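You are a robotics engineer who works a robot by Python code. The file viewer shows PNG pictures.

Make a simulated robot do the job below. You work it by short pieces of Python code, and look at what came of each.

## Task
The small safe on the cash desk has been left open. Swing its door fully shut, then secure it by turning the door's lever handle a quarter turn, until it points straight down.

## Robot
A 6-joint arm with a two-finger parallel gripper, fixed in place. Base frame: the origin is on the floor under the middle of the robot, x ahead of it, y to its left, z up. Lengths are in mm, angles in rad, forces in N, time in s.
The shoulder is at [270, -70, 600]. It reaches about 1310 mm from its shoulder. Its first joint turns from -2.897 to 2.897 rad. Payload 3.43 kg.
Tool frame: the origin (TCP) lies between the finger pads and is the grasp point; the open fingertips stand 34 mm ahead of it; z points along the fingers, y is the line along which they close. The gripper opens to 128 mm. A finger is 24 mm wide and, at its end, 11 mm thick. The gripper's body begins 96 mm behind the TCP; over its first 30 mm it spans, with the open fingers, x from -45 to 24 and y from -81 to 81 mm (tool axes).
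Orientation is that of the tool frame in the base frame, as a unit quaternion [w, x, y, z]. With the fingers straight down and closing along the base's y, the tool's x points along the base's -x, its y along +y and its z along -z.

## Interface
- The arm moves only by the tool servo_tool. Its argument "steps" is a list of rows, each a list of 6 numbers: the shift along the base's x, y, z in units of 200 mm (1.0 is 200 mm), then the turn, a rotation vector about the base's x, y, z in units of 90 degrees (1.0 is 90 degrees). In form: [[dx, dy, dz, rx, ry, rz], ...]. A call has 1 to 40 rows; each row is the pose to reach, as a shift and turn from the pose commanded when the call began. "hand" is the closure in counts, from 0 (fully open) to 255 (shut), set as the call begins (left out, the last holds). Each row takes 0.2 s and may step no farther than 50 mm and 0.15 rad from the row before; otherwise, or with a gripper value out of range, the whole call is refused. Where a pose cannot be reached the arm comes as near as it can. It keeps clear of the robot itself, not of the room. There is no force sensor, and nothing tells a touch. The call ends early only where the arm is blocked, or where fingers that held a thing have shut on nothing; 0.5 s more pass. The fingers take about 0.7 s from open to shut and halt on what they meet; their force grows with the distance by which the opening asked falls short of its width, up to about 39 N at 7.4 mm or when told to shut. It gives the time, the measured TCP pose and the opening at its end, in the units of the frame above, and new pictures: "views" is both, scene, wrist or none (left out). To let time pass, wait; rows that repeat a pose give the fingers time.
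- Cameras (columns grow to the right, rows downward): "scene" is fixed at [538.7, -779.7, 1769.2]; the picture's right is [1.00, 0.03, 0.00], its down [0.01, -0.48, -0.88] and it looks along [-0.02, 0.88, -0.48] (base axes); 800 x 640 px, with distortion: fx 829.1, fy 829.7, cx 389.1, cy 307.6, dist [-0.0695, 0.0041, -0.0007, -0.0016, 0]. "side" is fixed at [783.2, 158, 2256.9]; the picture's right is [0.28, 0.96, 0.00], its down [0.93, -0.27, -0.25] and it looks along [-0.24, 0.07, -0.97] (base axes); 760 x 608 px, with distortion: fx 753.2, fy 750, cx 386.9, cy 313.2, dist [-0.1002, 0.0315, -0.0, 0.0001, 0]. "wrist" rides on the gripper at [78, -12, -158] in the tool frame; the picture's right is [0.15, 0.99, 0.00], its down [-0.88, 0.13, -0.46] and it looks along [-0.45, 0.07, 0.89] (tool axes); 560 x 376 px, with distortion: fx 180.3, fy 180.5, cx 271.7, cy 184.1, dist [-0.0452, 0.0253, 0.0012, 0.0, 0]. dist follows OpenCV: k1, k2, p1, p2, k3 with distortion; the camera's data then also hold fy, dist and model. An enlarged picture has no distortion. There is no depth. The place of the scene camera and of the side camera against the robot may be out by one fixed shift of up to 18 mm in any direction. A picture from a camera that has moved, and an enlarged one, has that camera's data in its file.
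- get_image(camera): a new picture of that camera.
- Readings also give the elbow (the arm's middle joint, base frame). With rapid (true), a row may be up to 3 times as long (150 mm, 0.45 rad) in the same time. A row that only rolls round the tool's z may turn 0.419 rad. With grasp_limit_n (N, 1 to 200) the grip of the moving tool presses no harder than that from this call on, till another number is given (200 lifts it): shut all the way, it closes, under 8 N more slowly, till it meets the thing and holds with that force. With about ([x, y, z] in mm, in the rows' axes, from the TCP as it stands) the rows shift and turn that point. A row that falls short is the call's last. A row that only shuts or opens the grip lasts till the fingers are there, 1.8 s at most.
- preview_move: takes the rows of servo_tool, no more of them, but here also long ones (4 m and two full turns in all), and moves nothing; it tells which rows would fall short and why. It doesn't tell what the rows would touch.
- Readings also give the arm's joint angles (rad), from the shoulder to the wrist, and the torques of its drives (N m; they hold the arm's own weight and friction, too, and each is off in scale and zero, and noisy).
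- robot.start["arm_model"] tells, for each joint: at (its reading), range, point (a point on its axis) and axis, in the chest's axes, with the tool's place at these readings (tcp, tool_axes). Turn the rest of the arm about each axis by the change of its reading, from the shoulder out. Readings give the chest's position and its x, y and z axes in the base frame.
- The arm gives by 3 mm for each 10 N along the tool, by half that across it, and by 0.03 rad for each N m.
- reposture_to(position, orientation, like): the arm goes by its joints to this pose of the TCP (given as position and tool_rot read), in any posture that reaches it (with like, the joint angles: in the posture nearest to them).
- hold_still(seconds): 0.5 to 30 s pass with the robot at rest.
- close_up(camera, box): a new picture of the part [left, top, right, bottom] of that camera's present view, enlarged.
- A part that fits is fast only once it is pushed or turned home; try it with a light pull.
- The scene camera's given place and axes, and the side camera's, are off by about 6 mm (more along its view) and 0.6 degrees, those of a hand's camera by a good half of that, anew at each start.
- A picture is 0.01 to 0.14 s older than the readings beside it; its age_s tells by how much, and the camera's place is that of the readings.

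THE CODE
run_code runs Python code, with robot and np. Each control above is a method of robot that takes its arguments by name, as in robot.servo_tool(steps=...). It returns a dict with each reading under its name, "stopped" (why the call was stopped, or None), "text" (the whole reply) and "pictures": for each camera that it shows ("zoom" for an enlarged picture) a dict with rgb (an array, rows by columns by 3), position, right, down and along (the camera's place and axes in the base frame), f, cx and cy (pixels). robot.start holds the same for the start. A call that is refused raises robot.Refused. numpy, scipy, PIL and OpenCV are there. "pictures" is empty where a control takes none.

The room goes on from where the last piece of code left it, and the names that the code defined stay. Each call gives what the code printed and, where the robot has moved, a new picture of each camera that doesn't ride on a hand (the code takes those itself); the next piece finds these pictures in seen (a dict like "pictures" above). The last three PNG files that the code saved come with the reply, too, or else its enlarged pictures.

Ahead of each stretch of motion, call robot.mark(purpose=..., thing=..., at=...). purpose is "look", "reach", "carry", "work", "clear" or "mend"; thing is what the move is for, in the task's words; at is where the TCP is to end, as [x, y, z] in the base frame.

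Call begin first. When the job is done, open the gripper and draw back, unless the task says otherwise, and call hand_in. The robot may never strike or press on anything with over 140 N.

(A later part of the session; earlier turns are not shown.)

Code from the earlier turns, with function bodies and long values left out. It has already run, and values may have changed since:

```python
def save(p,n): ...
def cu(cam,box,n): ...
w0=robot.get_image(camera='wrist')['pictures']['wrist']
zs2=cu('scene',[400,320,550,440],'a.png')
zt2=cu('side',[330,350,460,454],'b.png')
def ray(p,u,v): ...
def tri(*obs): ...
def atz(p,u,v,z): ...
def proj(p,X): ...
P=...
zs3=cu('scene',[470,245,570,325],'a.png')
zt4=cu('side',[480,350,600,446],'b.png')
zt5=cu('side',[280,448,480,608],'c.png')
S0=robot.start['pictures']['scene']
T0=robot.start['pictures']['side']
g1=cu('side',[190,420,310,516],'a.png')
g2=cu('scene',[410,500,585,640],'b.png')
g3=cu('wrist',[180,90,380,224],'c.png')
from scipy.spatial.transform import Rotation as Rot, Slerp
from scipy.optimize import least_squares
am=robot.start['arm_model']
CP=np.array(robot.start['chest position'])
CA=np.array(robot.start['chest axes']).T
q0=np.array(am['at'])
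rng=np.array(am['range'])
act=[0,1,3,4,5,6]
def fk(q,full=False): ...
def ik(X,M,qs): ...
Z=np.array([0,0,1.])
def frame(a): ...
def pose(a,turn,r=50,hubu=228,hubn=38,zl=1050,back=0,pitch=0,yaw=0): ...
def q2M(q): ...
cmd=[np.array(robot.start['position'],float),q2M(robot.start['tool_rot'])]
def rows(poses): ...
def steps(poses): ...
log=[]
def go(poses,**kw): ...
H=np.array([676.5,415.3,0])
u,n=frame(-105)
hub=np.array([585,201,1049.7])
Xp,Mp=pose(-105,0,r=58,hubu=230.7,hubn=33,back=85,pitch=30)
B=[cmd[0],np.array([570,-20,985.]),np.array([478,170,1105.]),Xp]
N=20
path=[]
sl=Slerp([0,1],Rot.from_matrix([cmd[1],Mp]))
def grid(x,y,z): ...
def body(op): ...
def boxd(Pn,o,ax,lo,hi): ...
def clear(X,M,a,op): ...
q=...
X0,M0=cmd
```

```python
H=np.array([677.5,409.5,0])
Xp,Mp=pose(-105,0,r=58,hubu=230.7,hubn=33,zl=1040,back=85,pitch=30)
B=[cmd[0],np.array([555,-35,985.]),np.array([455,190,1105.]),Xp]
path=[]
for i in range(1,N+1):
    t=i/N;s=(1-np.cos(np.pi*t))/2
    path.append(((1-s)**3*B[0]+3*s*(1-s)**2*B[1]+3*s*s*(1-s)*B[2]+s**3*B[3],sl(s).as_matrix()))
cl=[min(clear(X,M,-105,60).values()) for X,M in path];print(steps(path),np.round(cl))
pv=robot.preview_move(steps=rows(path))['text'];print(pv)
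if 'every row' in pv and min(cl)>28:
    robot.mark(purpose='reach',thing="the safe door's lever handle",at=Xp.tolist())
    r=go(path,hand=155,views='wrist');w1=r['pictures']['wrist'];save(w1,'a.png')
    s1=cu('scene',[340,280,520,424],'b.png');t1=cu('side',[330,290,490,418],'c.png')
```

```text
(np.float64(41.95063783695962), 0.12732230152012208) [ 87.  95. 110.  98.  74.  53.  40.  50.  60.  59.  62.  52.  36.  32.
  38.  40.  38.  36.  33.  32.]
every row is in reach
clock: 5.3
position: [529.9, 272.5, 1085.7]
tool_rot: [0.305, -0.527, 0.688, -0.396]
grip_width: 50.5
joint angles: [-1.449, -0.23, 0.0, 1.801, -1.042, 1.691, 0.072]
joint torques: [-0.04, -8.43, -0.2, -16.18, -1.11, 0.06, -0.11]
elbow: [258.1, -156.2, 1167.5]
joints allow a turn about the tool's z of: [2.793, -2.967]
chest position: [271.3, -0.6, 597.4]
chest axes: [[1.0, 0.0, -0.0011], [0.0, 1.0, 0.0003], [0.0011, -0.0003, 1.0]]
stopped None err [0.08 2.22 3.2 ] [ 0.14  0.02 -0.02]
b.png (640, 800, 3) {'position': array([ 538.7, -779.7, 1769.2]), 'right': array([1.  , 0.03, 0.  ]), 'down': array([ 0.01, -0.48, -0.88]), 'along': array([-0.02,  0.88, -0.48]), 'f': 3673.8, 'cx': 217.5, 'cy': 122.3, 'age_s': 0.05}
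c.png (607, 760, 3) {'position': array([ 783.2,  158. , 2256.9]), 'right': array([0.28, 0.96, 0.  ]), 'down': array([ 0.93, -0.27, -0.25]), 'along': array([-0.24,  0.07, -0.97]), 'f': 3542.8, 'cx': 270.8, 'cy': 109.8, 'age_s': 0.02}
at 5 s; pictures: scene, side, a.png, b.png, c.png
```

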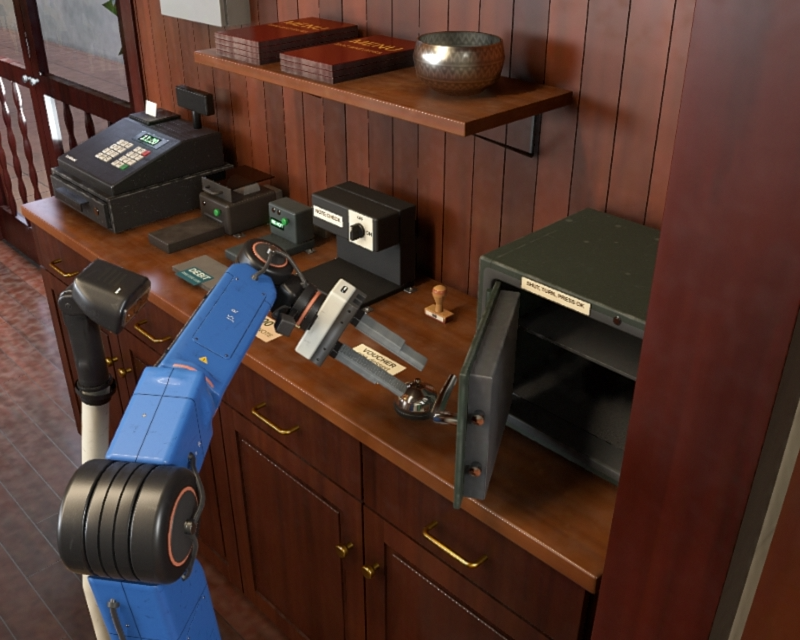

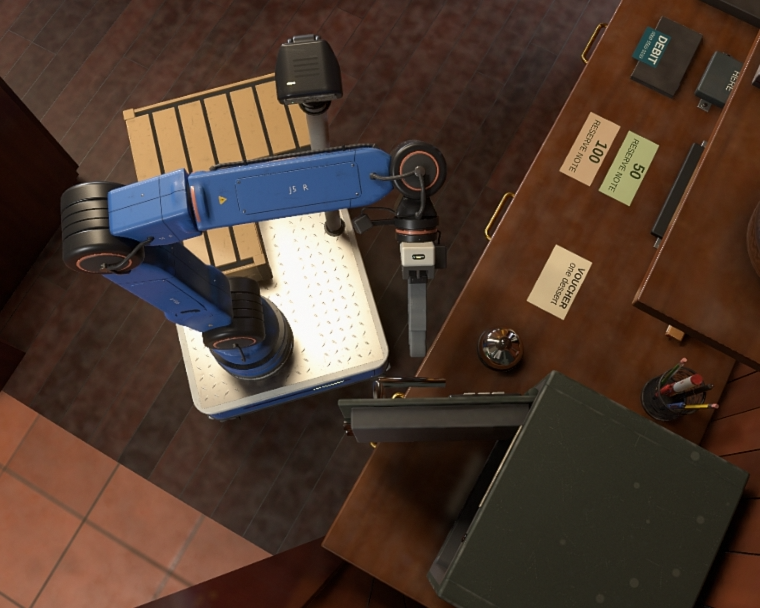

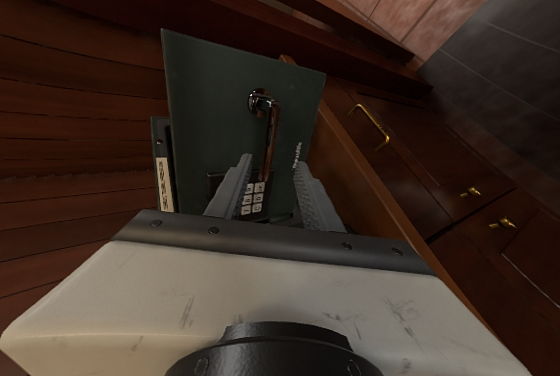

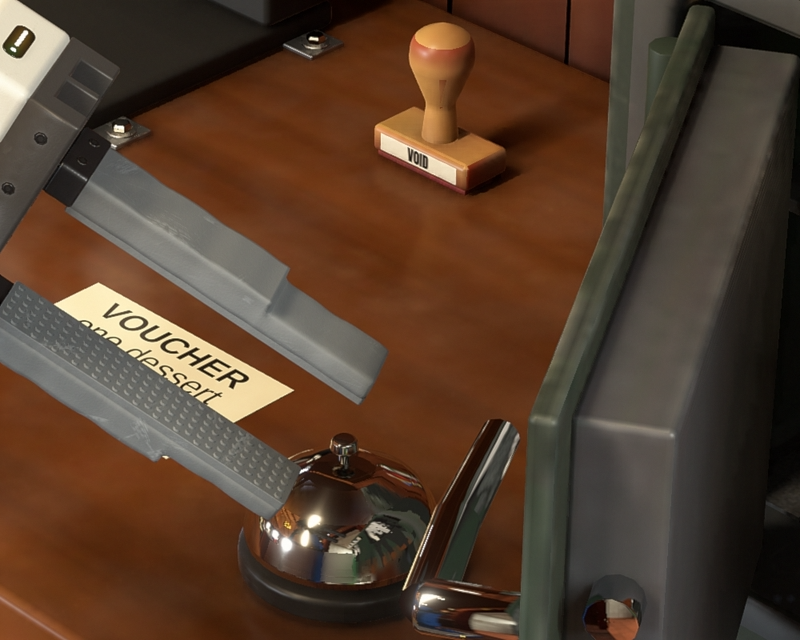

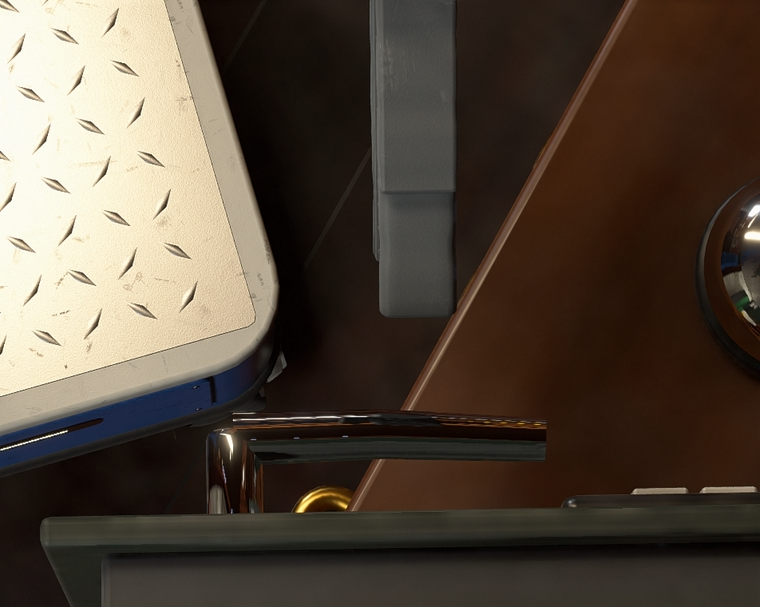

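```python
X1=np.array(r['position']);M1=q2M(r['tool_rot'])
def off(p,uv,Pt):
    o,d=ray(p,*uv);return (np.eye(3)-np.outer(d,d))@(Pt-o)
os_=[off(s1,uv,X1+M1@np.array(t)) for uv,t in [((279,505),(12,25.25,34)),((300,467),(-12,25.25,34)),((360,404),(12,-25.25,34))]]
ot_=[off(t1,uv,X1+M1@np.array(t)) for uv,t in [((379,317),(12,-33,34)),((454,317),(-12,-33,34)),((374,260),(12,25.25,34))]]
print(os_,ot_)
ds=np.mean(os_,0);dt=np.mean(ot_,0)
def C(p):
    p=dict(p);p['position']=p['position']+(ds if p['position'][1]<-700 else dt if p['position'][2]>2000 else 0);return p
P['hinge top']=[(zs3,160,362),(zt4,336,264)];P['hub']=[(zs2,190,512),(zt2,288,190)];P['safe FL']=[(zs3,88,97),(zt4,463,133)]
for k,o in P.items():
    X,rr=tri(*[(C(a),b,c) for a,b,c in o]); print(k,X,rr[0],proj(w1,X))
wz=cu('wrist',[150,20,360,230],'a.png')
s2=cu('scene',[400,370,560,520],'b.png')
print(fk(np.array(r['joint angles']))[0])
```

```text
[array([11.85, -2.13, -3.2 ]), array([11.07, -2.15, -3.18]), array([ 9.45, -3.25, -4.7 ])] [array([-0.87, -7.13, -0.44]), array([-1.57, -7.94, -0.56]), array([ 0.02, -7.76, -0.69])]
door top free corner [ 620.56  124.68 1169.64] [-0.07  0.01  0.01] [[152.73  25.81]]
inner block corner [ 660.49  132.93 1159.95] [ 0.89 -0.17 -0.1 ] [[165.03  54.34]]
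lever tip [ 619.84  295.33 1051.6 ] [ 0.17 -0.03 -0.03] [[260.33 181.77]]
bell [565.83 428.28 958.93] [-0.17  0.02  0.03] [[322.8  257.25]]
safe FL [ 665.38  433.38 1193.41] [ 0.62 -0.1  -0.1 ] [[165.88 272.74]]
safe BL [ 883.09  656.61 1191.13] [ 3.08 -0.72 -0.04] [[175.6  290.37]]
label TL [ 724.72  364.45 1192.46] [ 2.45 -0.48 -0.22] [[160.1 217.3]]
label TR [ 815.5   275.42 1194.83] [ 3.1  -0.76  0.02] [[152.82 160.2 ]]
lamp [ 848.48  241.28 1186.49] [ 3.46 -0.91  0.15] [[155.68 142.53]]
bolt [ 641.93  121.94 1098.93] [-1.5   0.29  0.18] [[219.27  50.61]]
hinge top [ 681.22  406.29 1146.91] [ 1.29 -0.23 -0.17] [[194.36 243.9 ]]
voucher [545.32 563.24 894.33] [ 0.35 -0.05 -0.07] [[347.27 310.15]]
hub [ 590.12  192.52 1051.99] [-0.11  0.02  0.02] [[270.9  106.94]]
a.png (375, 560, 3) {'position': array([ 383. ,  231. , 1175.2]), 'right': array([-0.52, -0.01, -0.86]), 'down': array([-0.22,  0.97,  0.12]), 'along': array([ 0.83,  0.25, -0.5 ]), 'f': 315.9, 'cx': 309.5, 'cy': 294.0, 'age_s': 0.025}
b.png (640, 800, 3) {'position': array([ 538.7, -779.7, 1769.2]), 'right': array([1.  , 0.03, 0.  ]), 'down': array([ 0.01, -0.48, -0.88]), 'along': array([-0.02,  0.88, -0.48]), 'f': 3497.0, 'cx': 12.9, 'cy': -263.2, 'age_s': 0.05}
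[ 529.26  271.4  1085.52]
at 5 s; pictures: a.png, b.png
```

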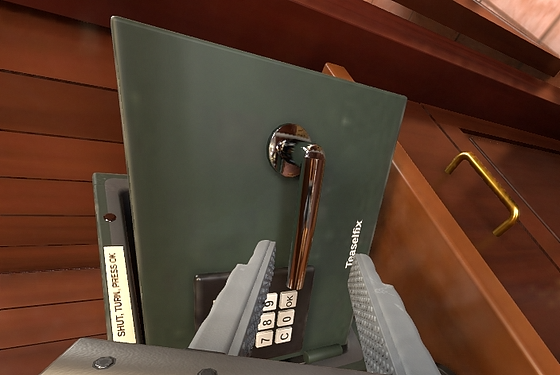

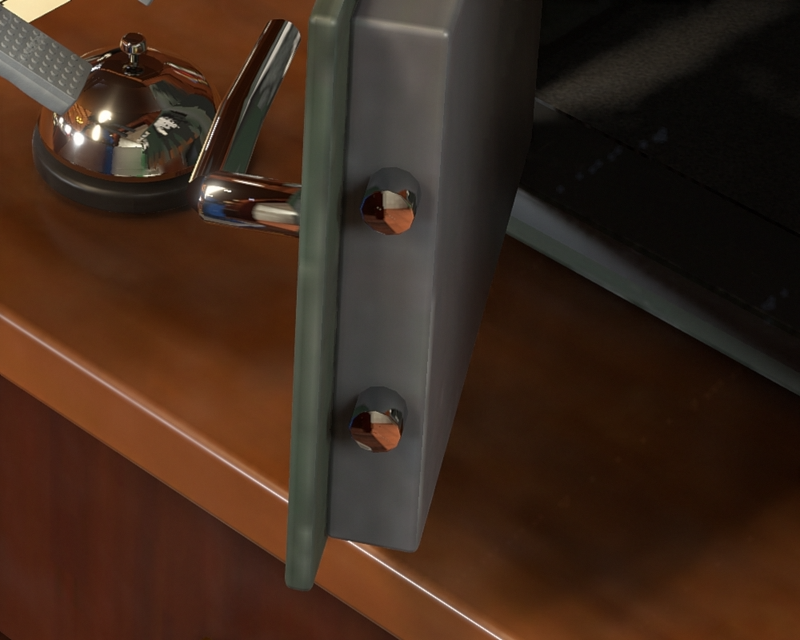

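```python
X0=np.array(robot.start['position']);M0=q2M(robot.start['tool_rot'])
def kind(p): return 0 if p['position'][1]<-700 else 1 if p['position'][2]>2000 else 2
toolM={id(g3):M0,id(w0):M0,id(wz):M1,id(w1):M1}
def adj(p,c):
    k=kind(p);t=c[6*k:6*k+3];w=c[6*k+3:6*k+6]
    if k==2: t=toolM[id(p)]@t;w=toolM[id(p)]@w
    R=Rot.from_rotvec(np.radians(w)).as_matrix();p=dict(p);p['position']=p['position']+t
    for a in('right','down','along'):p[a]=R@p[a]
    return p
known=[(s1,279,505,X1+M1@[12,25.25,34]),(s1,300,467,X1+M1@[-12,25.25,34]),(s1,360,404,X1+M1@[12,-25.25,34]),
(t1,379,317,X1+M1@[12,-33,34]),(t1,454,317,X1+M1@[-12,-33,34]),(t1,374,260,X1+M1@[12,25.25,34]),
(wz,276,241,X1+M1@[12,-25.25,34]),(wz,354,254,X1+M1@[12,25.25,34]),(g3,109,168,X0+M0@[12,-64,34]),(g3,416,213,X0+M0@[12,64,34]),(g3,402,263,X0+M0@[-12,64,34]),(g3,109,221,X0+M0@[-12,-64,34]),
(g1,470,376,X0+M0@[-12,64,34]),(g1,505,364,X0+M0@[-12,75,34])]
Q={'dtop':[(s2,312,16),(zt2,53,288),(wz,111,15)],'dbot':[(s2,286,586),(wz,406,96)],
'tip':P['lever tip']+[(wz,295,289)],'hub':[(zs2,196,512),(zt2,288,190),(wz,314,156)],
'lamp':P['lamp']+[(wz,110,217)],'lTR':P['label TR']+[(wz,104,247)],'lTL':[(zs3,413,250),(zt4,268,469)],
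'FL':P['safe FL'],'BL':P['safe BL'],'FR':[(zt5,596,563),(wz,93,173)],'hinge':P['hinge top'],'bell':P['bell'],'vou':P['voucher'],
'desk':[(S0,597,578),(zt5,166,369),(wz,326,63)],'blk':P['inner block corner']}
names=list(Q);Xi=np.array([tri(*[(C(a),b,c) for a,b,c in Q[k]])[0] for k in names])
def res(x):
    c=x[:18];Y=dict(zip(names,x[18:].reshape(-1,3)));o=[c/np.array([10,10,10,.5,.5,.5]*2+[3,3,3,.35,.35,.35])]
    for p,a,b,X in known:o.append(off(adj(p,c),(a,b),X)/1.0)
    for k in names:
        for p,a,b in Q[k]:o.append(off(adj(p,c),(a,b),Y[k])/1.3)
    o.append(np.array([Y['FL'][2]-Y['BL'][2],Y['FL'][2]-Y['FR'][2],Y['lTL'][2]-Y['lTR'][2],Y['tip'][2]-Y['hub'][2],Y['vou'][2]-Y['desk'][2],*(Y['dtop']-Y['dbot'])[:2]])/1.0)
    return np.concatenate(o)
s=least_squares(res,np.r_[np.zeros(18),Xi.ravel()]);cal=s.x[:18];Y=dict(zip(names,s.x[18:].reshape(-1,3)))
print(s.cost,cal.reshape(3,6));[print(k,v) for k,v in Y.items()]
ang=lambda v:np.degrees(np.arctan2(v[1],v[0]))
print('shut',ang(Y['FR']-Y['FL']),ang(Y['BL']-Y['FL'])-90,ang(Y['lTR']-Y['lTL']))
A=lambda p:adj(p,cal);zd=Y['dtop'][2]
f1=atz(A(zt2),62,286,zd);f2=atz(A(zt4),350,285,zd);a0=ang(f1-f2);u,n=frame(a0);print('open',a0)
for k,v in list(Y.items())[:4]+[('f1',f1),('f2',f2)]:print(k,(v-Y['hinge'])@u,(v-Y['hinge'])@n)
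e1=atz(A(zt4),458,130,Y['FL'][2]);e2=atz(A(zt5),591,555,Y['FL'][2]);a1=ang(e2-e1);uc,nc=frame(a1);print(a1,(e1-Y['hinge'])@nc,(e1-Y['hinge'])@uc,(e2-Y['hinge'])@uc)
```

```text
15.356519584443097 [[  3.26 -11.5   -2.4    0.18   0.19  -0.53]
 [ -1.24  -2.96 -15.82  -0.21   0.13  -0.22]
 [ -0.42  -1.55  -2.6    0.4   -0.07  -0.04]]
dtop [ 616.28  126.57 1167.95]
dbot [616.51 126.15 936.29]
tip [ 619.61  295.27 1050.84]
hub [ 590.22  192.38 1050.97]
lamp [ 847.94  239.72 1184.92]
lTR [ 815.16  273.11 1194.39]
lTL [ 725.32  363.18 1194.44]
FL [ 666.67  429.11 1196.88]
BL [ 883.22  645.28 1196.78]
FR [ 911.52  183.43 1197.2 ]
hinge [ 682.03  402.94 1149.12]
bell [566.74 425.14 961.61]
vou [547.2  557.54 899.33]
desk [811.53  25.31 899.29]
blk [ 659.74  134.15 1157.72]
shut -45.09591716376461 -45.049578721107416 -45.07350002332221
open -105.2431772841345
dtop 283.93430956842377 -9.223292274553307
dbot 284.2833839692757 -9.554484968242804
tip 120.2962995553538 31.91616613720425
hub 227.29182110826144 33.22861750404459
f1 281.80314241229024 -7.849942966501689
f2 0.7624695936029231 -7.849942966501703
-45.374950082764464 -6.134473063288178 -29.8829328365126 316.18104569588996
at 5 s; pictures: none, as the robot has not moved
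```

```python
H=np.array([682.,403.,0]);G=dict(r=60,hubu=227.3,hubn=33.3,zl=1051,pitch=30);A0=-105.2;A1=-45.1
cmd[0]=X1.copy()
Xg,Mg=pose(A0,0,back=12,**G)
def line(X,M,N):
    sl=Slerp([0,1],Rot.from_matrix([cmd[1],M]));o=[]
    for i in range(1,N+1):
        s=(1-np.cos(np.pi*i/N))/2;o.append((cmd[0]+s*(X-cmd[0]),sl(s).as_matrix()))
    return o
robot.mark(purpose='reach',thing="the safe door's lever handle",at=Xg.tolist())
r=go(line(Xg,Mg,7),hand=182)
cu('scene',[390,330,510,426],'a.png');cu('side',[360,330,480,426],'b.png');wz2=cu('wrist',[200,110,350,230],'c.png')
```

```text
clock: 7.0
position: [596.6, 252.2, 1056.2]
tool_rot: [0.303, -0.528, 0.688, -0.396]
grip_width: 36.6
joint angles: [-1.274, -0.244, 0.0, 1.871, -1.047, 1.511, 0.031]
joint torques: [-0.31, -8.25, -0.34, -16.93, -1.22, -0.02, -0.05]
elbow: [241.3, -160.1, 1166.4]
joints allow a turn about the tool's z of: [2.967, -2.967]
chest position: [271.3, -0.6, 597.4]
chest axes: [[1.0, 0.0, -0.0012], [0.0, 1.0, 0.0003], [0.0012, -0.0003, 1.0]]
stopped None err [ 0.63 -0.81 -0.8 ] [-0.02  0.22  0.17]
a.png (640, 800, 3) {'position': array([ 538.7, -779.7, 1769.2]), 'right': array([1.  , 0.03, 0.  ]), 'down': array([ 0.01, -0.48, -0.88]), 'along': array([-0.02,  0.88, -0.48]), 'f': 5504.1, 'cx': -5.9, 'cy': -148.7, 'age_s': 0.034}
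b.png (607, 760, 3) {'position': array([ 783.2,  158. , 2256.9]), 'right': array([0.28, 0.96, 0.  ]), 'down': array([ 0.93, -0.27, -0.25]), 'along': array([-0.24,  0.07, -0.97]), 'f': 4721.6, 'cx': 171.5, 'cy': -106.0, 'age_s': 0.038}
c.png (375, 560, 3) {'position': array([ 449.9,  210.6, 1146.1]), 'right': array([-0.52, -0.01, -0.86]), 'down': array([-0.22,  0.97,  0.12]), 'along': array([ 0.83,  0.25, -0.5 ]), 'f': 558.1, 'cx': 269.3, 'cy': 232.4, 'age_s': 0.042}
at 7 s; pictures: scene, side, a.png, b.png, c.png
```

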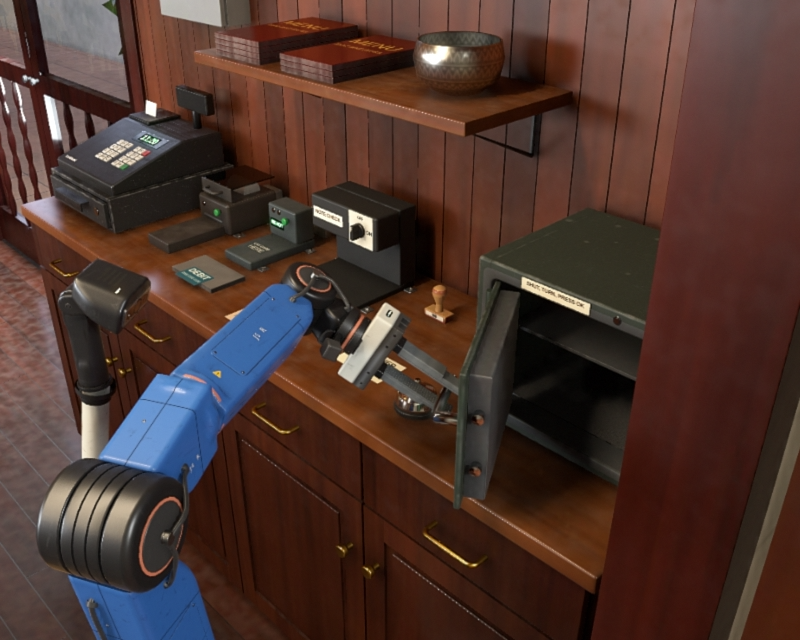

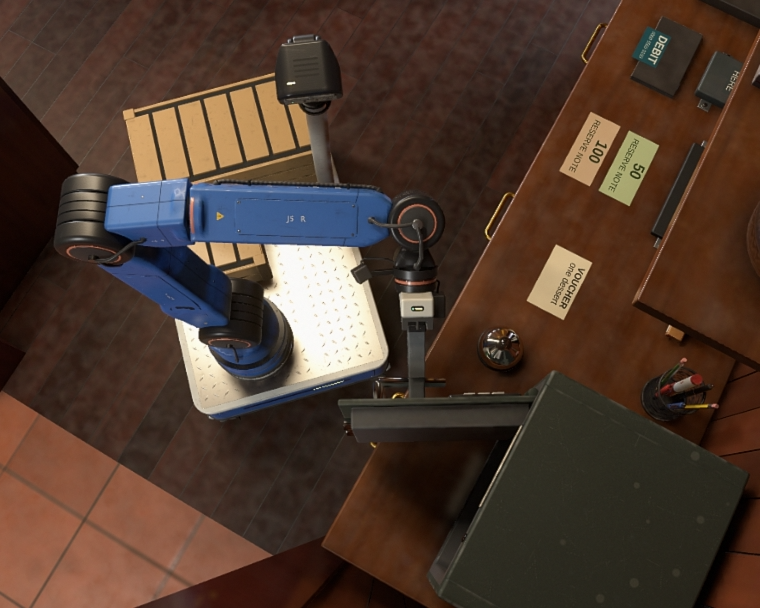

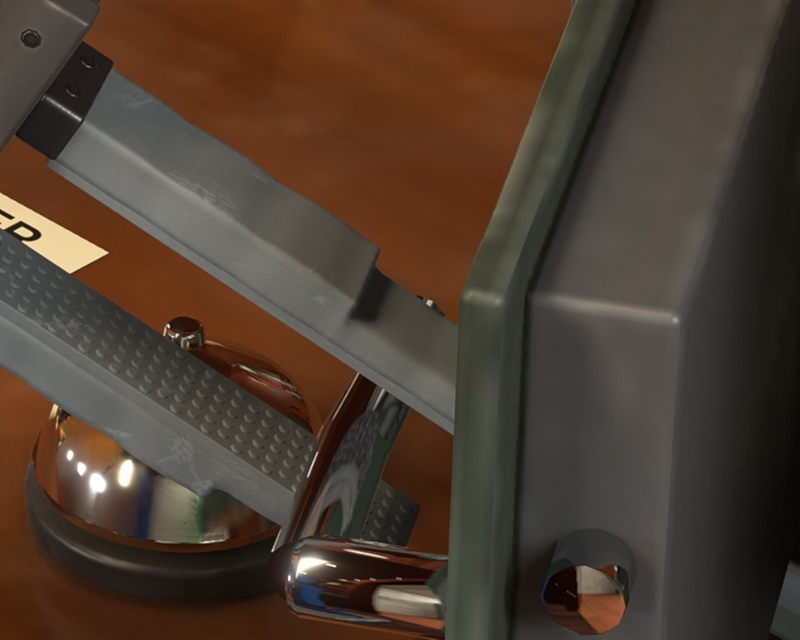

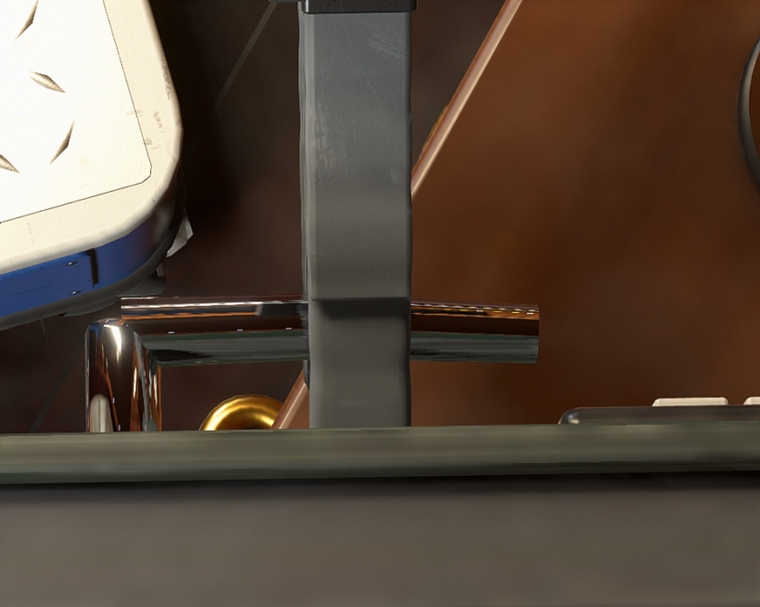

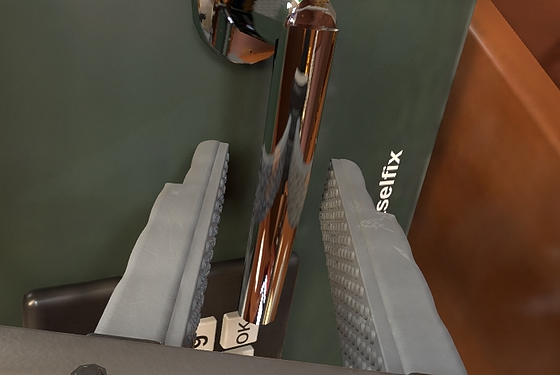

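```python
robot.mark(purpose='reach',thing="the safe door's lever handle",at=Xg.tolist())
r=go([tuple(cmd)],hand=255,grasp_limit_n=25)
N=26
arc=[pose(A0+(-45.8-A0)*(1-np.cos(np.pi*i/N))/2,0,back=12,**G) for i in range(1,N+1)]
pv=robot.preview_move(steps=rows(arc))['text'];print(pv,steps(arc))
if 'every row' in pv and 10<r['grip_width']<20:
    robot.mark(purpose='work',thing="swing the safe's door shut",at=arc[-1][0].tolist())
    r=go(arc)
    s3=cu('scene',[460,250,680,426],'a.png');t3=cu('side',[350,400,600,600],'b.png');wz3=cu('wrist',[100,0,420,230],'c.png')
```

```text
clock: 8.5
position: [596.5, 252.2, 1056.0]
tool_rot: [0.307, -0.525, 0.687, -0.397]
grip_width: 16.7
joint angles: [-1.276, -0.244, 0.0, 1.874, -1.054, 1.511, 0.04]
joint torques: [-0.87, -5.16, -0.49, -15.59, -0.77, -0.46, -0.43]
elbow: [242.8, -163.4, 1166.8]
joints allow a turn about the tool's z of: [2.967, -2.967]
chest position: [271.3, -0.7, 597.4]
chest axes: [[1.0, 0.0, -0.0011], [0.0, 1.0, 0.0005], [0.0011, -0.0005, 1.0]]
stopped None err [ 0.53 -0.81 -1.  ] [ 0.21 -0.33  0.14]
every row is in reach (np.float64(10.802037940770997), 0.06248172961440712)
clock: 13.9
position: [766.6, 249.6, 1056.3]
tool_rot: [-0.464, 0.796, -0.338, 0.193]
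grip_width: 16.6
joint angles: [-0.463, -0.271, 0.0, 1.897, 0.532, 0.55, -2.19]
joint torques: [-2.6, -7.83, -0.04, -19.59, 0.76, -1.39, -0.12]
elbow: [171.5, -117.7, 1166.2]
joints allow a turn about the tool's z of: [5.061, -0.698]
chest position: [271.4, -0.8, 597.3]
chest axes: [[1.0, 0.0001, -0.0013], [-0.0001, 1.0, 0.0007], [0.0013, -0.0007, 1.0]]
stopped None err [-0.71 -3.   -0.7 ] [ 0.49  0.02 -0.  ]
a.png (640, 800, 3) {'position': array([ 538.7, -779.7, 1769.2]), 'right': array([1.  , 0.03, 0.  ]), 'down': array([ 0.01, -0.48, -0.88]), 'along': array([-0.02,  0.88, -0.48]), 'f': 2967.8, 'cx': -254.1, 'cy': 209.5, 'age_s': 0.044}
b.png (607, 760, 3) {'position': array([ 783.2,  158. , 2256.9]), 'right': array([0.28, 0.96, 0.  ]), 'down': array([ 0.93, -0.27, -0.25]), 'along': array([-0.24,  0.07, -0.97]), 'f': 2205.9, 'cx': 115.8, 'cy': -255.6, 'age_s': 0.048}
c.png (375, 560, 3) {'position': array([ 725.8,  103.4, 1144.5]), 'right': array([-0.25, -0.44, -0.86]), 'down': array([-0.94,  0.31,  0.12]), 'along': array([ 0.21,  0.84, -0.5 ]), 'f': 288.4, 'cx': 298.9, 'cy': 300.9, 'age_s': 0.053}
at 14 s; pictures: scene, side, a.png, b.png, c.png
```

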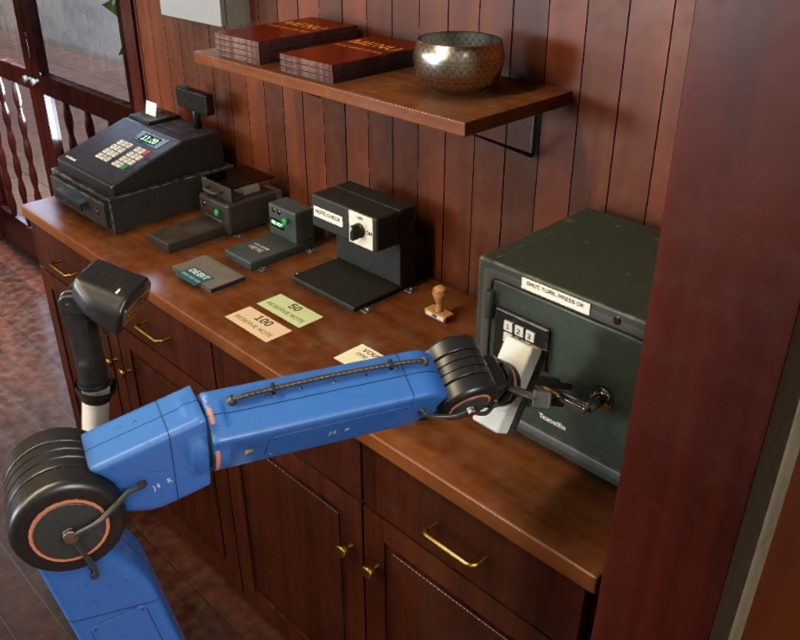

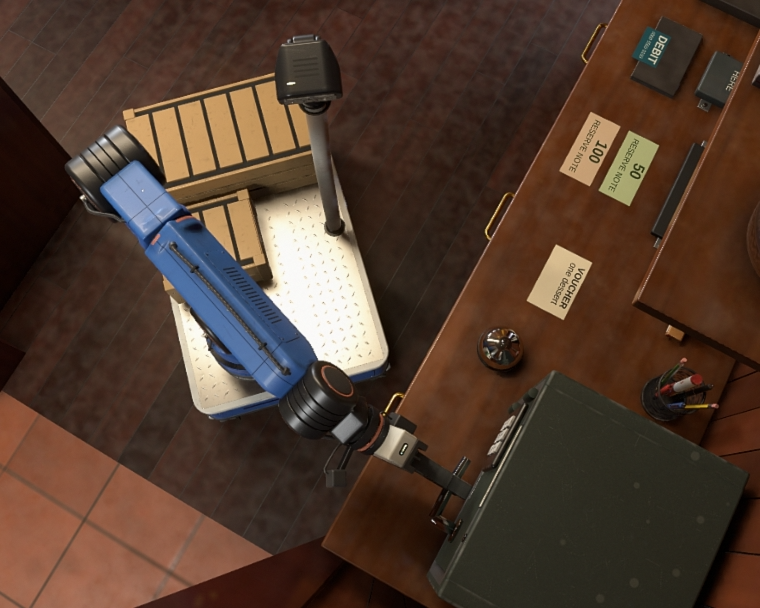

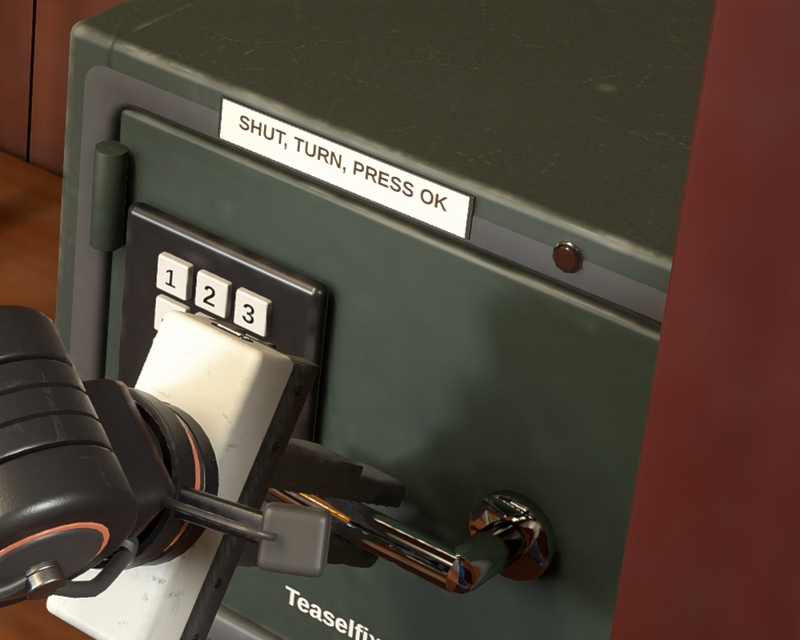

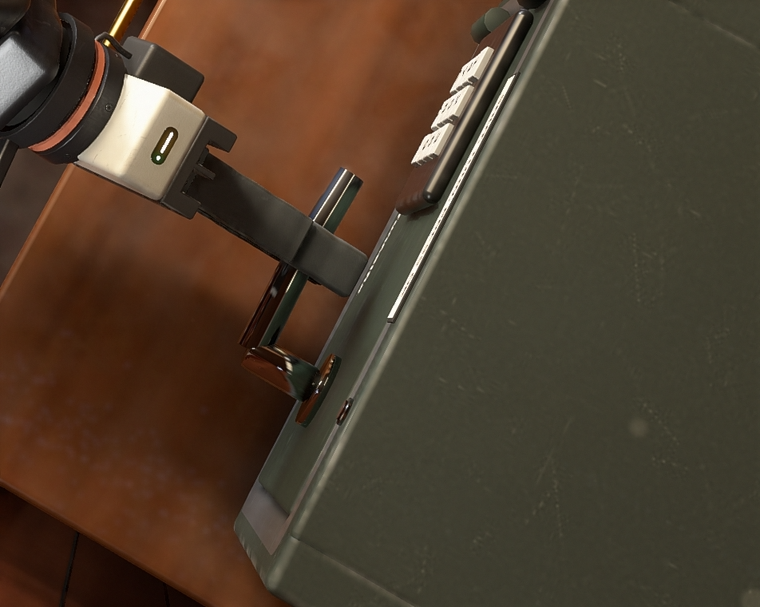

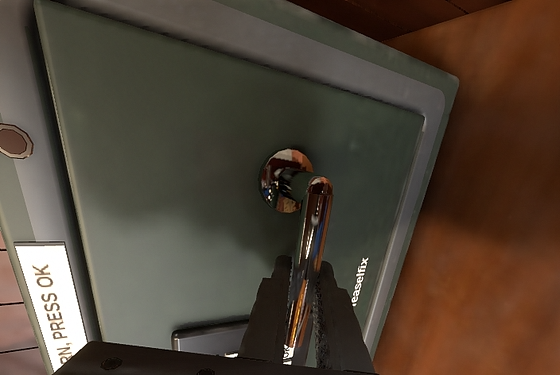

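```python
t4=cu('side',[400,500,526,601],'a.png');s4=cu('scene',[530,290,663,396],'b.png');s5=cu('scene',[520,350,653,456],'c.png')
X2=np.array(r['position']);M2=q2M(r['tool_rot']);toolM[id(wz3)]=M2
print('door edge',ang(atz(A(s3),660,335,1168)-atz(A(s3),124,112,1168)),'safe edge',ang(atz(A(s3),672,262,1197)-atz(A(s3),110,43,1197)))
hb,rr=tri((A(s3),466,571),(A(t3),255,353),(A(wz3),319,194));uc,nc=frame(A1);print(hb,rr,(hb-H)@uc,(hb-H)@nc)
hb,rr=tri((A(s3),510,537),(A(t3),316,388),(A(wz3),287,181));print(hb,rr,(hb-H)@uc,(hb-H)@nc)
print('tcp',(X2-H)@uc,(X2-H)@nc,'cmd',(cmd[0]-H)@uc,(cmd[0]-H)@nc)
```

```text
a.png (607, 760, 3) {'position': array([ 783.2,  158. , 2256.9]), 'right': array([0.28, 0.96, 0.  ]), 'down': array([ 0.93, -0.27, -0.25]), 'along': array([-0.24,  0.07, -0.97]), 'f': 4330.3, 'cx': -64.8, 'cy': -1085.1, 'age_s': 0.048}
b.png (640, 800, 3) {'position': array([ 538.7, -779.7, 1769.2]), 'right': array([1.  , 0.03, 0.  ]), 'down': array([ 0.01, -0.48, -0.88]), 'along': array([-0.02,  0.88, -0.48]), 'f': 4897.6, 'cx': -835.0, 'cy': 108.5, 'age_s': 0.044}
c.png (640, 800, 3) {'position': array([ 538.7, -779.7, 1769.2]), 'right': array([1.  , 0.03, 0.  ]), 'down': array([ 0.01, -0.48, -0.88]), 'along': array([-0.02,  0.88, -0.48]), 'f': 4888.2, 'cx': -774.0, 'cy': -247.6, 'age_s': 0.044}
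door edge -45.06668103847705 safe edge -44.356681151157844
[ 816.29  216.29 1049.98] [array([-1.56,  0.16, -0.38]), array([-0.2 ,  0.94,  0.04]), array([ 1.76, -1.09,  0.34])] 227.05149942803519 36.67029262481991
[ 841.36  240.66 1051.42] [array([0.51, 0.35, 0.72]), array([-0.61,  0.22, -0.02]), array([ 0.1 , -0.57, -0.71])] 227.48531266196582 1.7104631240206605
tcp 168.37606598635915 48.35514867061452 cmd 166.7537254194033 45.73294831360391
at 14 s; pictures: a.png, b.png, c.png
```

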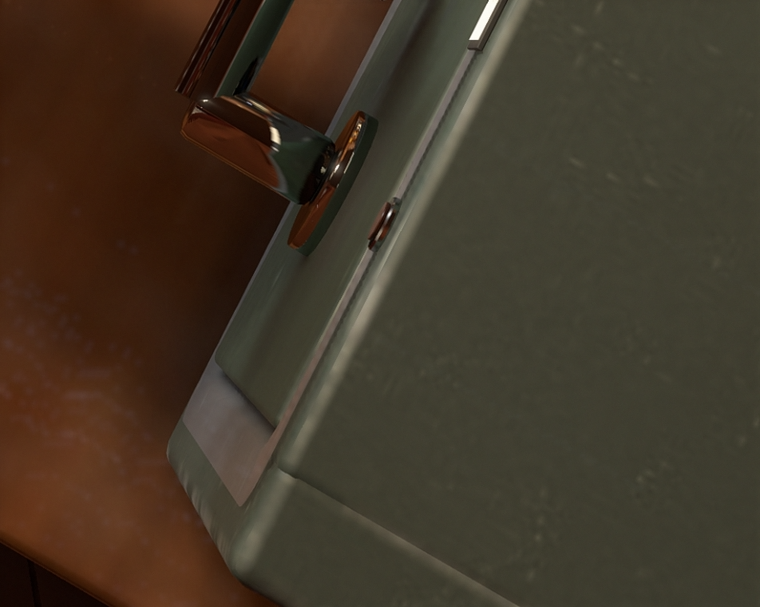

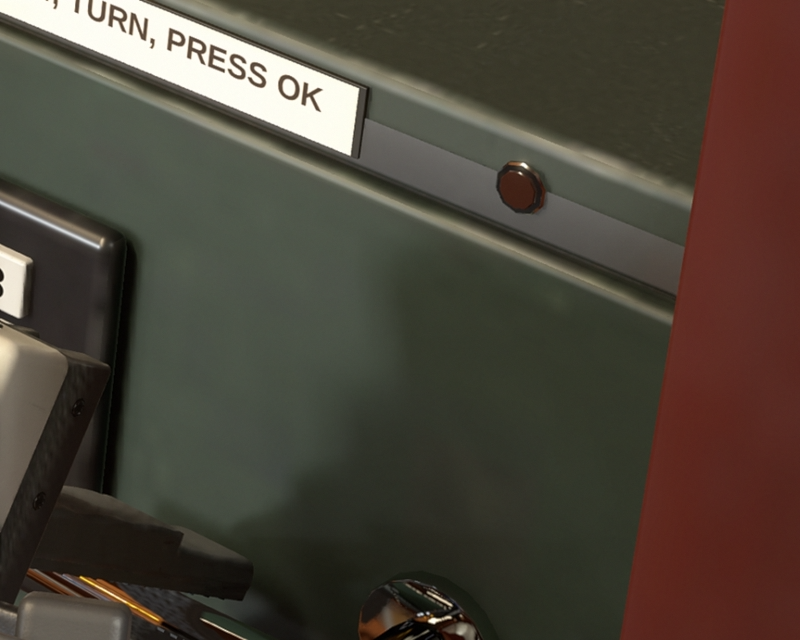

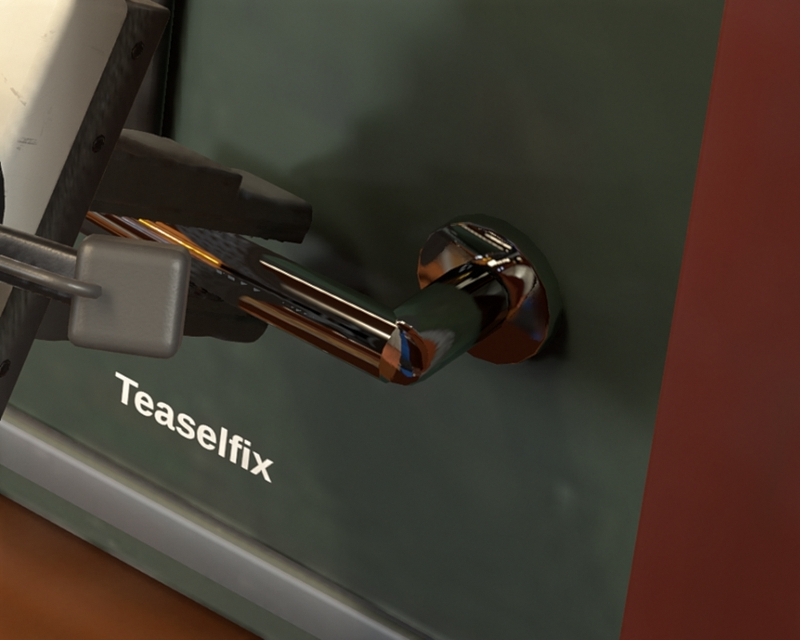

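```python
G2=dict(G,hubn=33.3-4)
Xh,Mh=pose(A1,0,back=12,**G2)
robot.mark(purpose='work',thing="press the safe's door fully shut",at=Xh.tolist())
r=go(line(Xh,Mh,3),grasp_limit_n=39,hand=255)
X3=np.array(r['position']);print('tcp',(X3-H)@uc,(X3-H)@nc,'cmd',(cmd[0]-H)@uc,(cmd[0]-H)@nc)
t5=cu('side',[400,500,526,601],'a.png');s6=cu('scene',[530,290,663,396],'b.png');wz4=cu('wrist',[100,0,420,230],'c.png')
```

```text
clock: 14.7
position: [768.8, 253.3, 1054.7]
tool_rot: [-0.462, 0.799, -0.335, 0.192]
grip_width: 16.5
joint angles: [-0.461, -0.264, 0.0, 1.89, 0.538, 0.557, -2.201]
joint torques: [-3.52, -4.65, 0.06, -22.82, 1.15, -3.12, -0.01]
elbow: [174.6, -115.7, 1163.3]
joints allow a turn about the tool's z of: [5.236, -0.698]
chest position: [271.1, -1.1, 597.4]
chest axes: [[1.0, -0.0001, -0.0011], [0.0001, 1.0, 0.0011], [0.0011, -0.0011, 1.0]]
stopped None err [-3.18 -3.18 -2.3 ] [ 0.12  0.1  -0.3 ]
tcp 167.30812604227143 44.185076216109465 cmd 167.3 39.692304845413304
a.png (607, 760, 3) {'position': array([ 783.2,  158. , 2256.9]), 'right': array([0.28, 0.96, 0.  ]), 'down': array([ 0.93, -0.27, -0.25]), 'along': array([-0.24,  0.07, -0.97]), 'f': 4330.3, 'cx': -64.8, 'cy': -1085.1, 'age_s': 0.045}
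b.png (640, 800, 3) {'position': array([ 538.7, -779.7, 1769.2]), 'right': array([1.  , 0.03, 0.  ]), 'down': array([ 0.01, -0.48, -0.88]), 'along': array([-0.02,  0.88, -0.48]), 'f': 4897.6, 'cx': -835.0, 'cy': 108.5, 'age_s': 0.041}
c.png (375, 560, 3) {'position': array([ 728.5,  105.2, 1145.3]), 'right': array([-0.25, -0.45, -0.86]), 'down': array([-0.95,  0.3 ,  0.12]), 'along': array([ 0.21,  0.84, -0.5 ]), 'f': 288.4, 'cx': 298.9, 'cy': 300.9, 'age_s': 0.05}
at 15 s; pictures: scene, side, a.png, b.png, c.png
```

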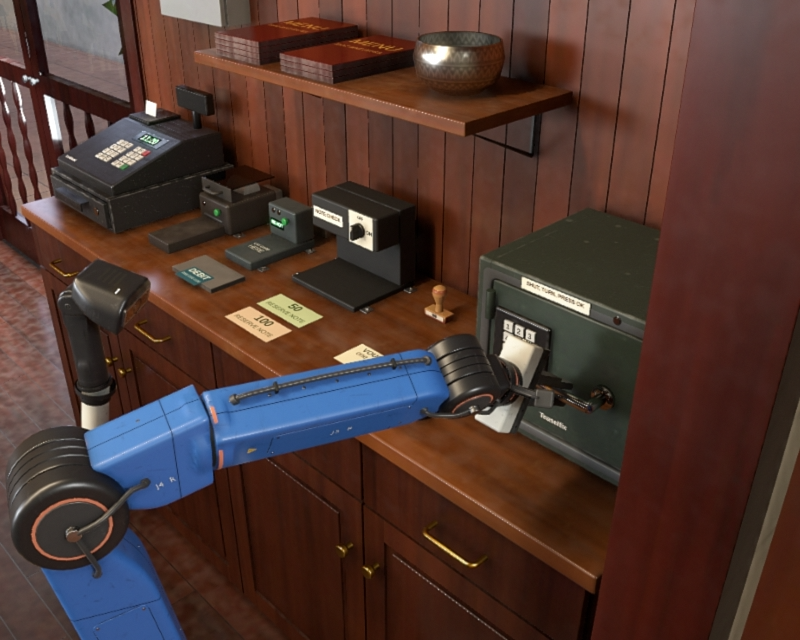

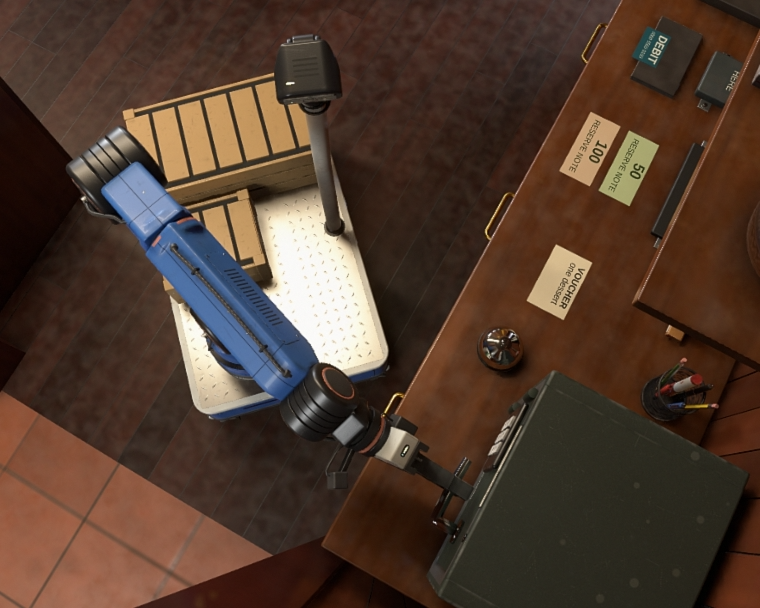

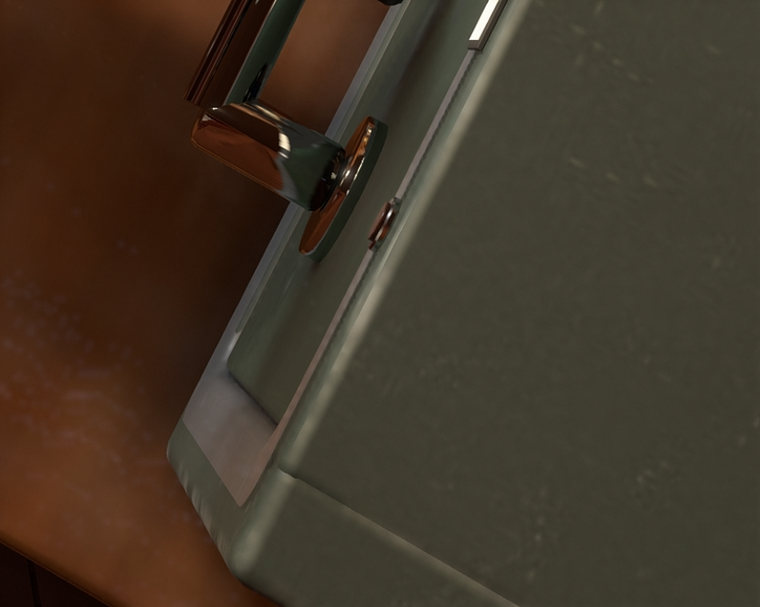

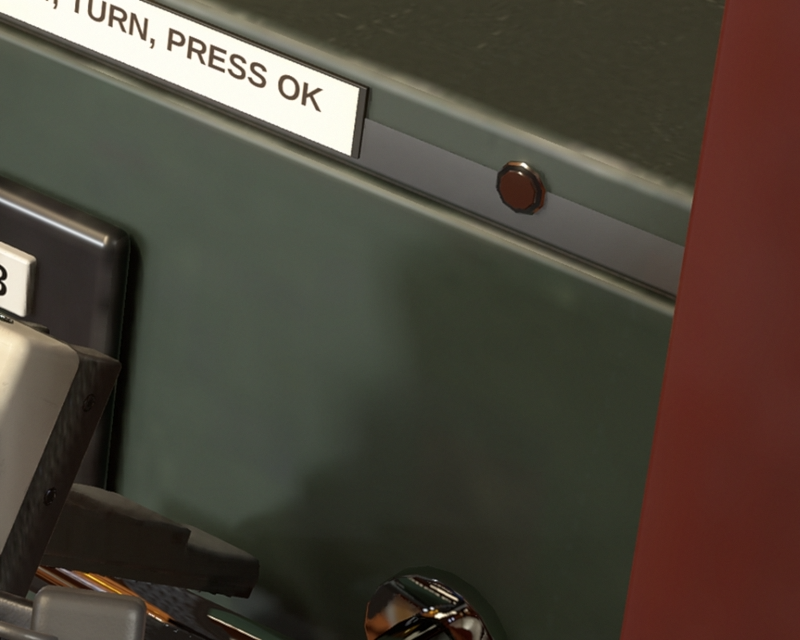

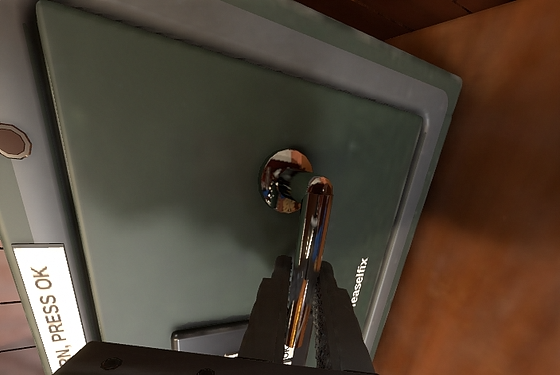

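```python
full=[pose(A1,t,back=12,**G2) for t in np.linspace(3,90,30)]
pv=robot.preview_move(steps=rows(full))['text'];print(pv,[{k:round(v) for k,v in clear(X,M,A1,17).items()} for X,M in full[::7]+full[-1:]])
if 'every row' in pv:
    robot.mark(purpose='work',thing="turn the door's lever handle until it points down",at=full[-1][0].tolist())
    r=go([pose(A1,t,back=12,**G2) for t in (1.5,4.5,8,11.5,14)])
    X3=np.array(r['position']);print('tcp',(X3-H)@uc,(X3-H)@nc,'cmd',(cmd[0]-H)@uc,(cmd[0]-H)@nc)
    s7=cu('scene',[520,350,653,456],'b.png');wz5=cu('wrist',[100,0,420,230],'c.png')
```

```text
every row is in reach [{'door': 6, 'lever': 0, 'desk': 117, 'wall': 123}, {'door': 6, 'lever': 0, 'desk': 87, 'wall': 150}, {'door': 6, 'lever': 0, 'desk': 56, 'wall': 179}, {'door': 6, 'lever': 10, 'desk': 37, 'wall': 162}, {'door': 6, 'lever': 31, 'desk': 33, 'wall': 143}, {'door': 6, 'lever': 34, 'desk': 29, 'wall': 140}]
clock: 16.0
position: [768.6, 252.4, 1044.4]
tool_rot: [-0.427, 0.811, -0.284, 0.281]
grip_width: 17.5
joint angles: [-0.534, -0.281, 0.0, 1.936, 0.25, 0.429, -2.1]
joint torques: [-0.15, 3.24, -0.29, -12.59, -1.44, -0.31, -0.71]
elbow: [172.6, -130.6, 1161.8]
joints allow a turn about the tool's z of: [5.061, -0.873]
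chest position: [270.9, -1.0, 597.6]
chest axes: [[1.0, 0.0, -0.0005], [0.0, 1.0, 0.0011], [0.0005, -0.0011, 1.0]]
stopped None err [-3.61 -3.84  2.09] [ 1.72  0.65 -0.56]
tcp 167.80445758208782 44.962028597265146 cmd 167.63072504984217 39.69230484541328
b.png (640, 800, 3) {'position': array([ 538.7, -779.7, 1769.2]), 'right': array([1.  , 0.03, 0.  ]), 'down': array([ 0.01, -0.48, -0.88]), 'along': array([-0.02,  0.88, -0.48]), 'f': 4888.2, 'cx': -774.0, 'cy': -247.6, 'age_s': 0.037}
c.png (375, 560, 3) {'position': array([ 712.7,  120.7, 1149.6]), 'right': array([-0.12, -0.57, -0.81]), 'down': array([-0.95,  0.31, -0.08]), 'along': array([ 0.3 ,  0.76, -0.58]), 'f': 288.4, 'cx': 298.9, 'cy': 300.9, 'age_s': 0.045}
at 16 s; pictures: scene, side, b.png, c.png
```

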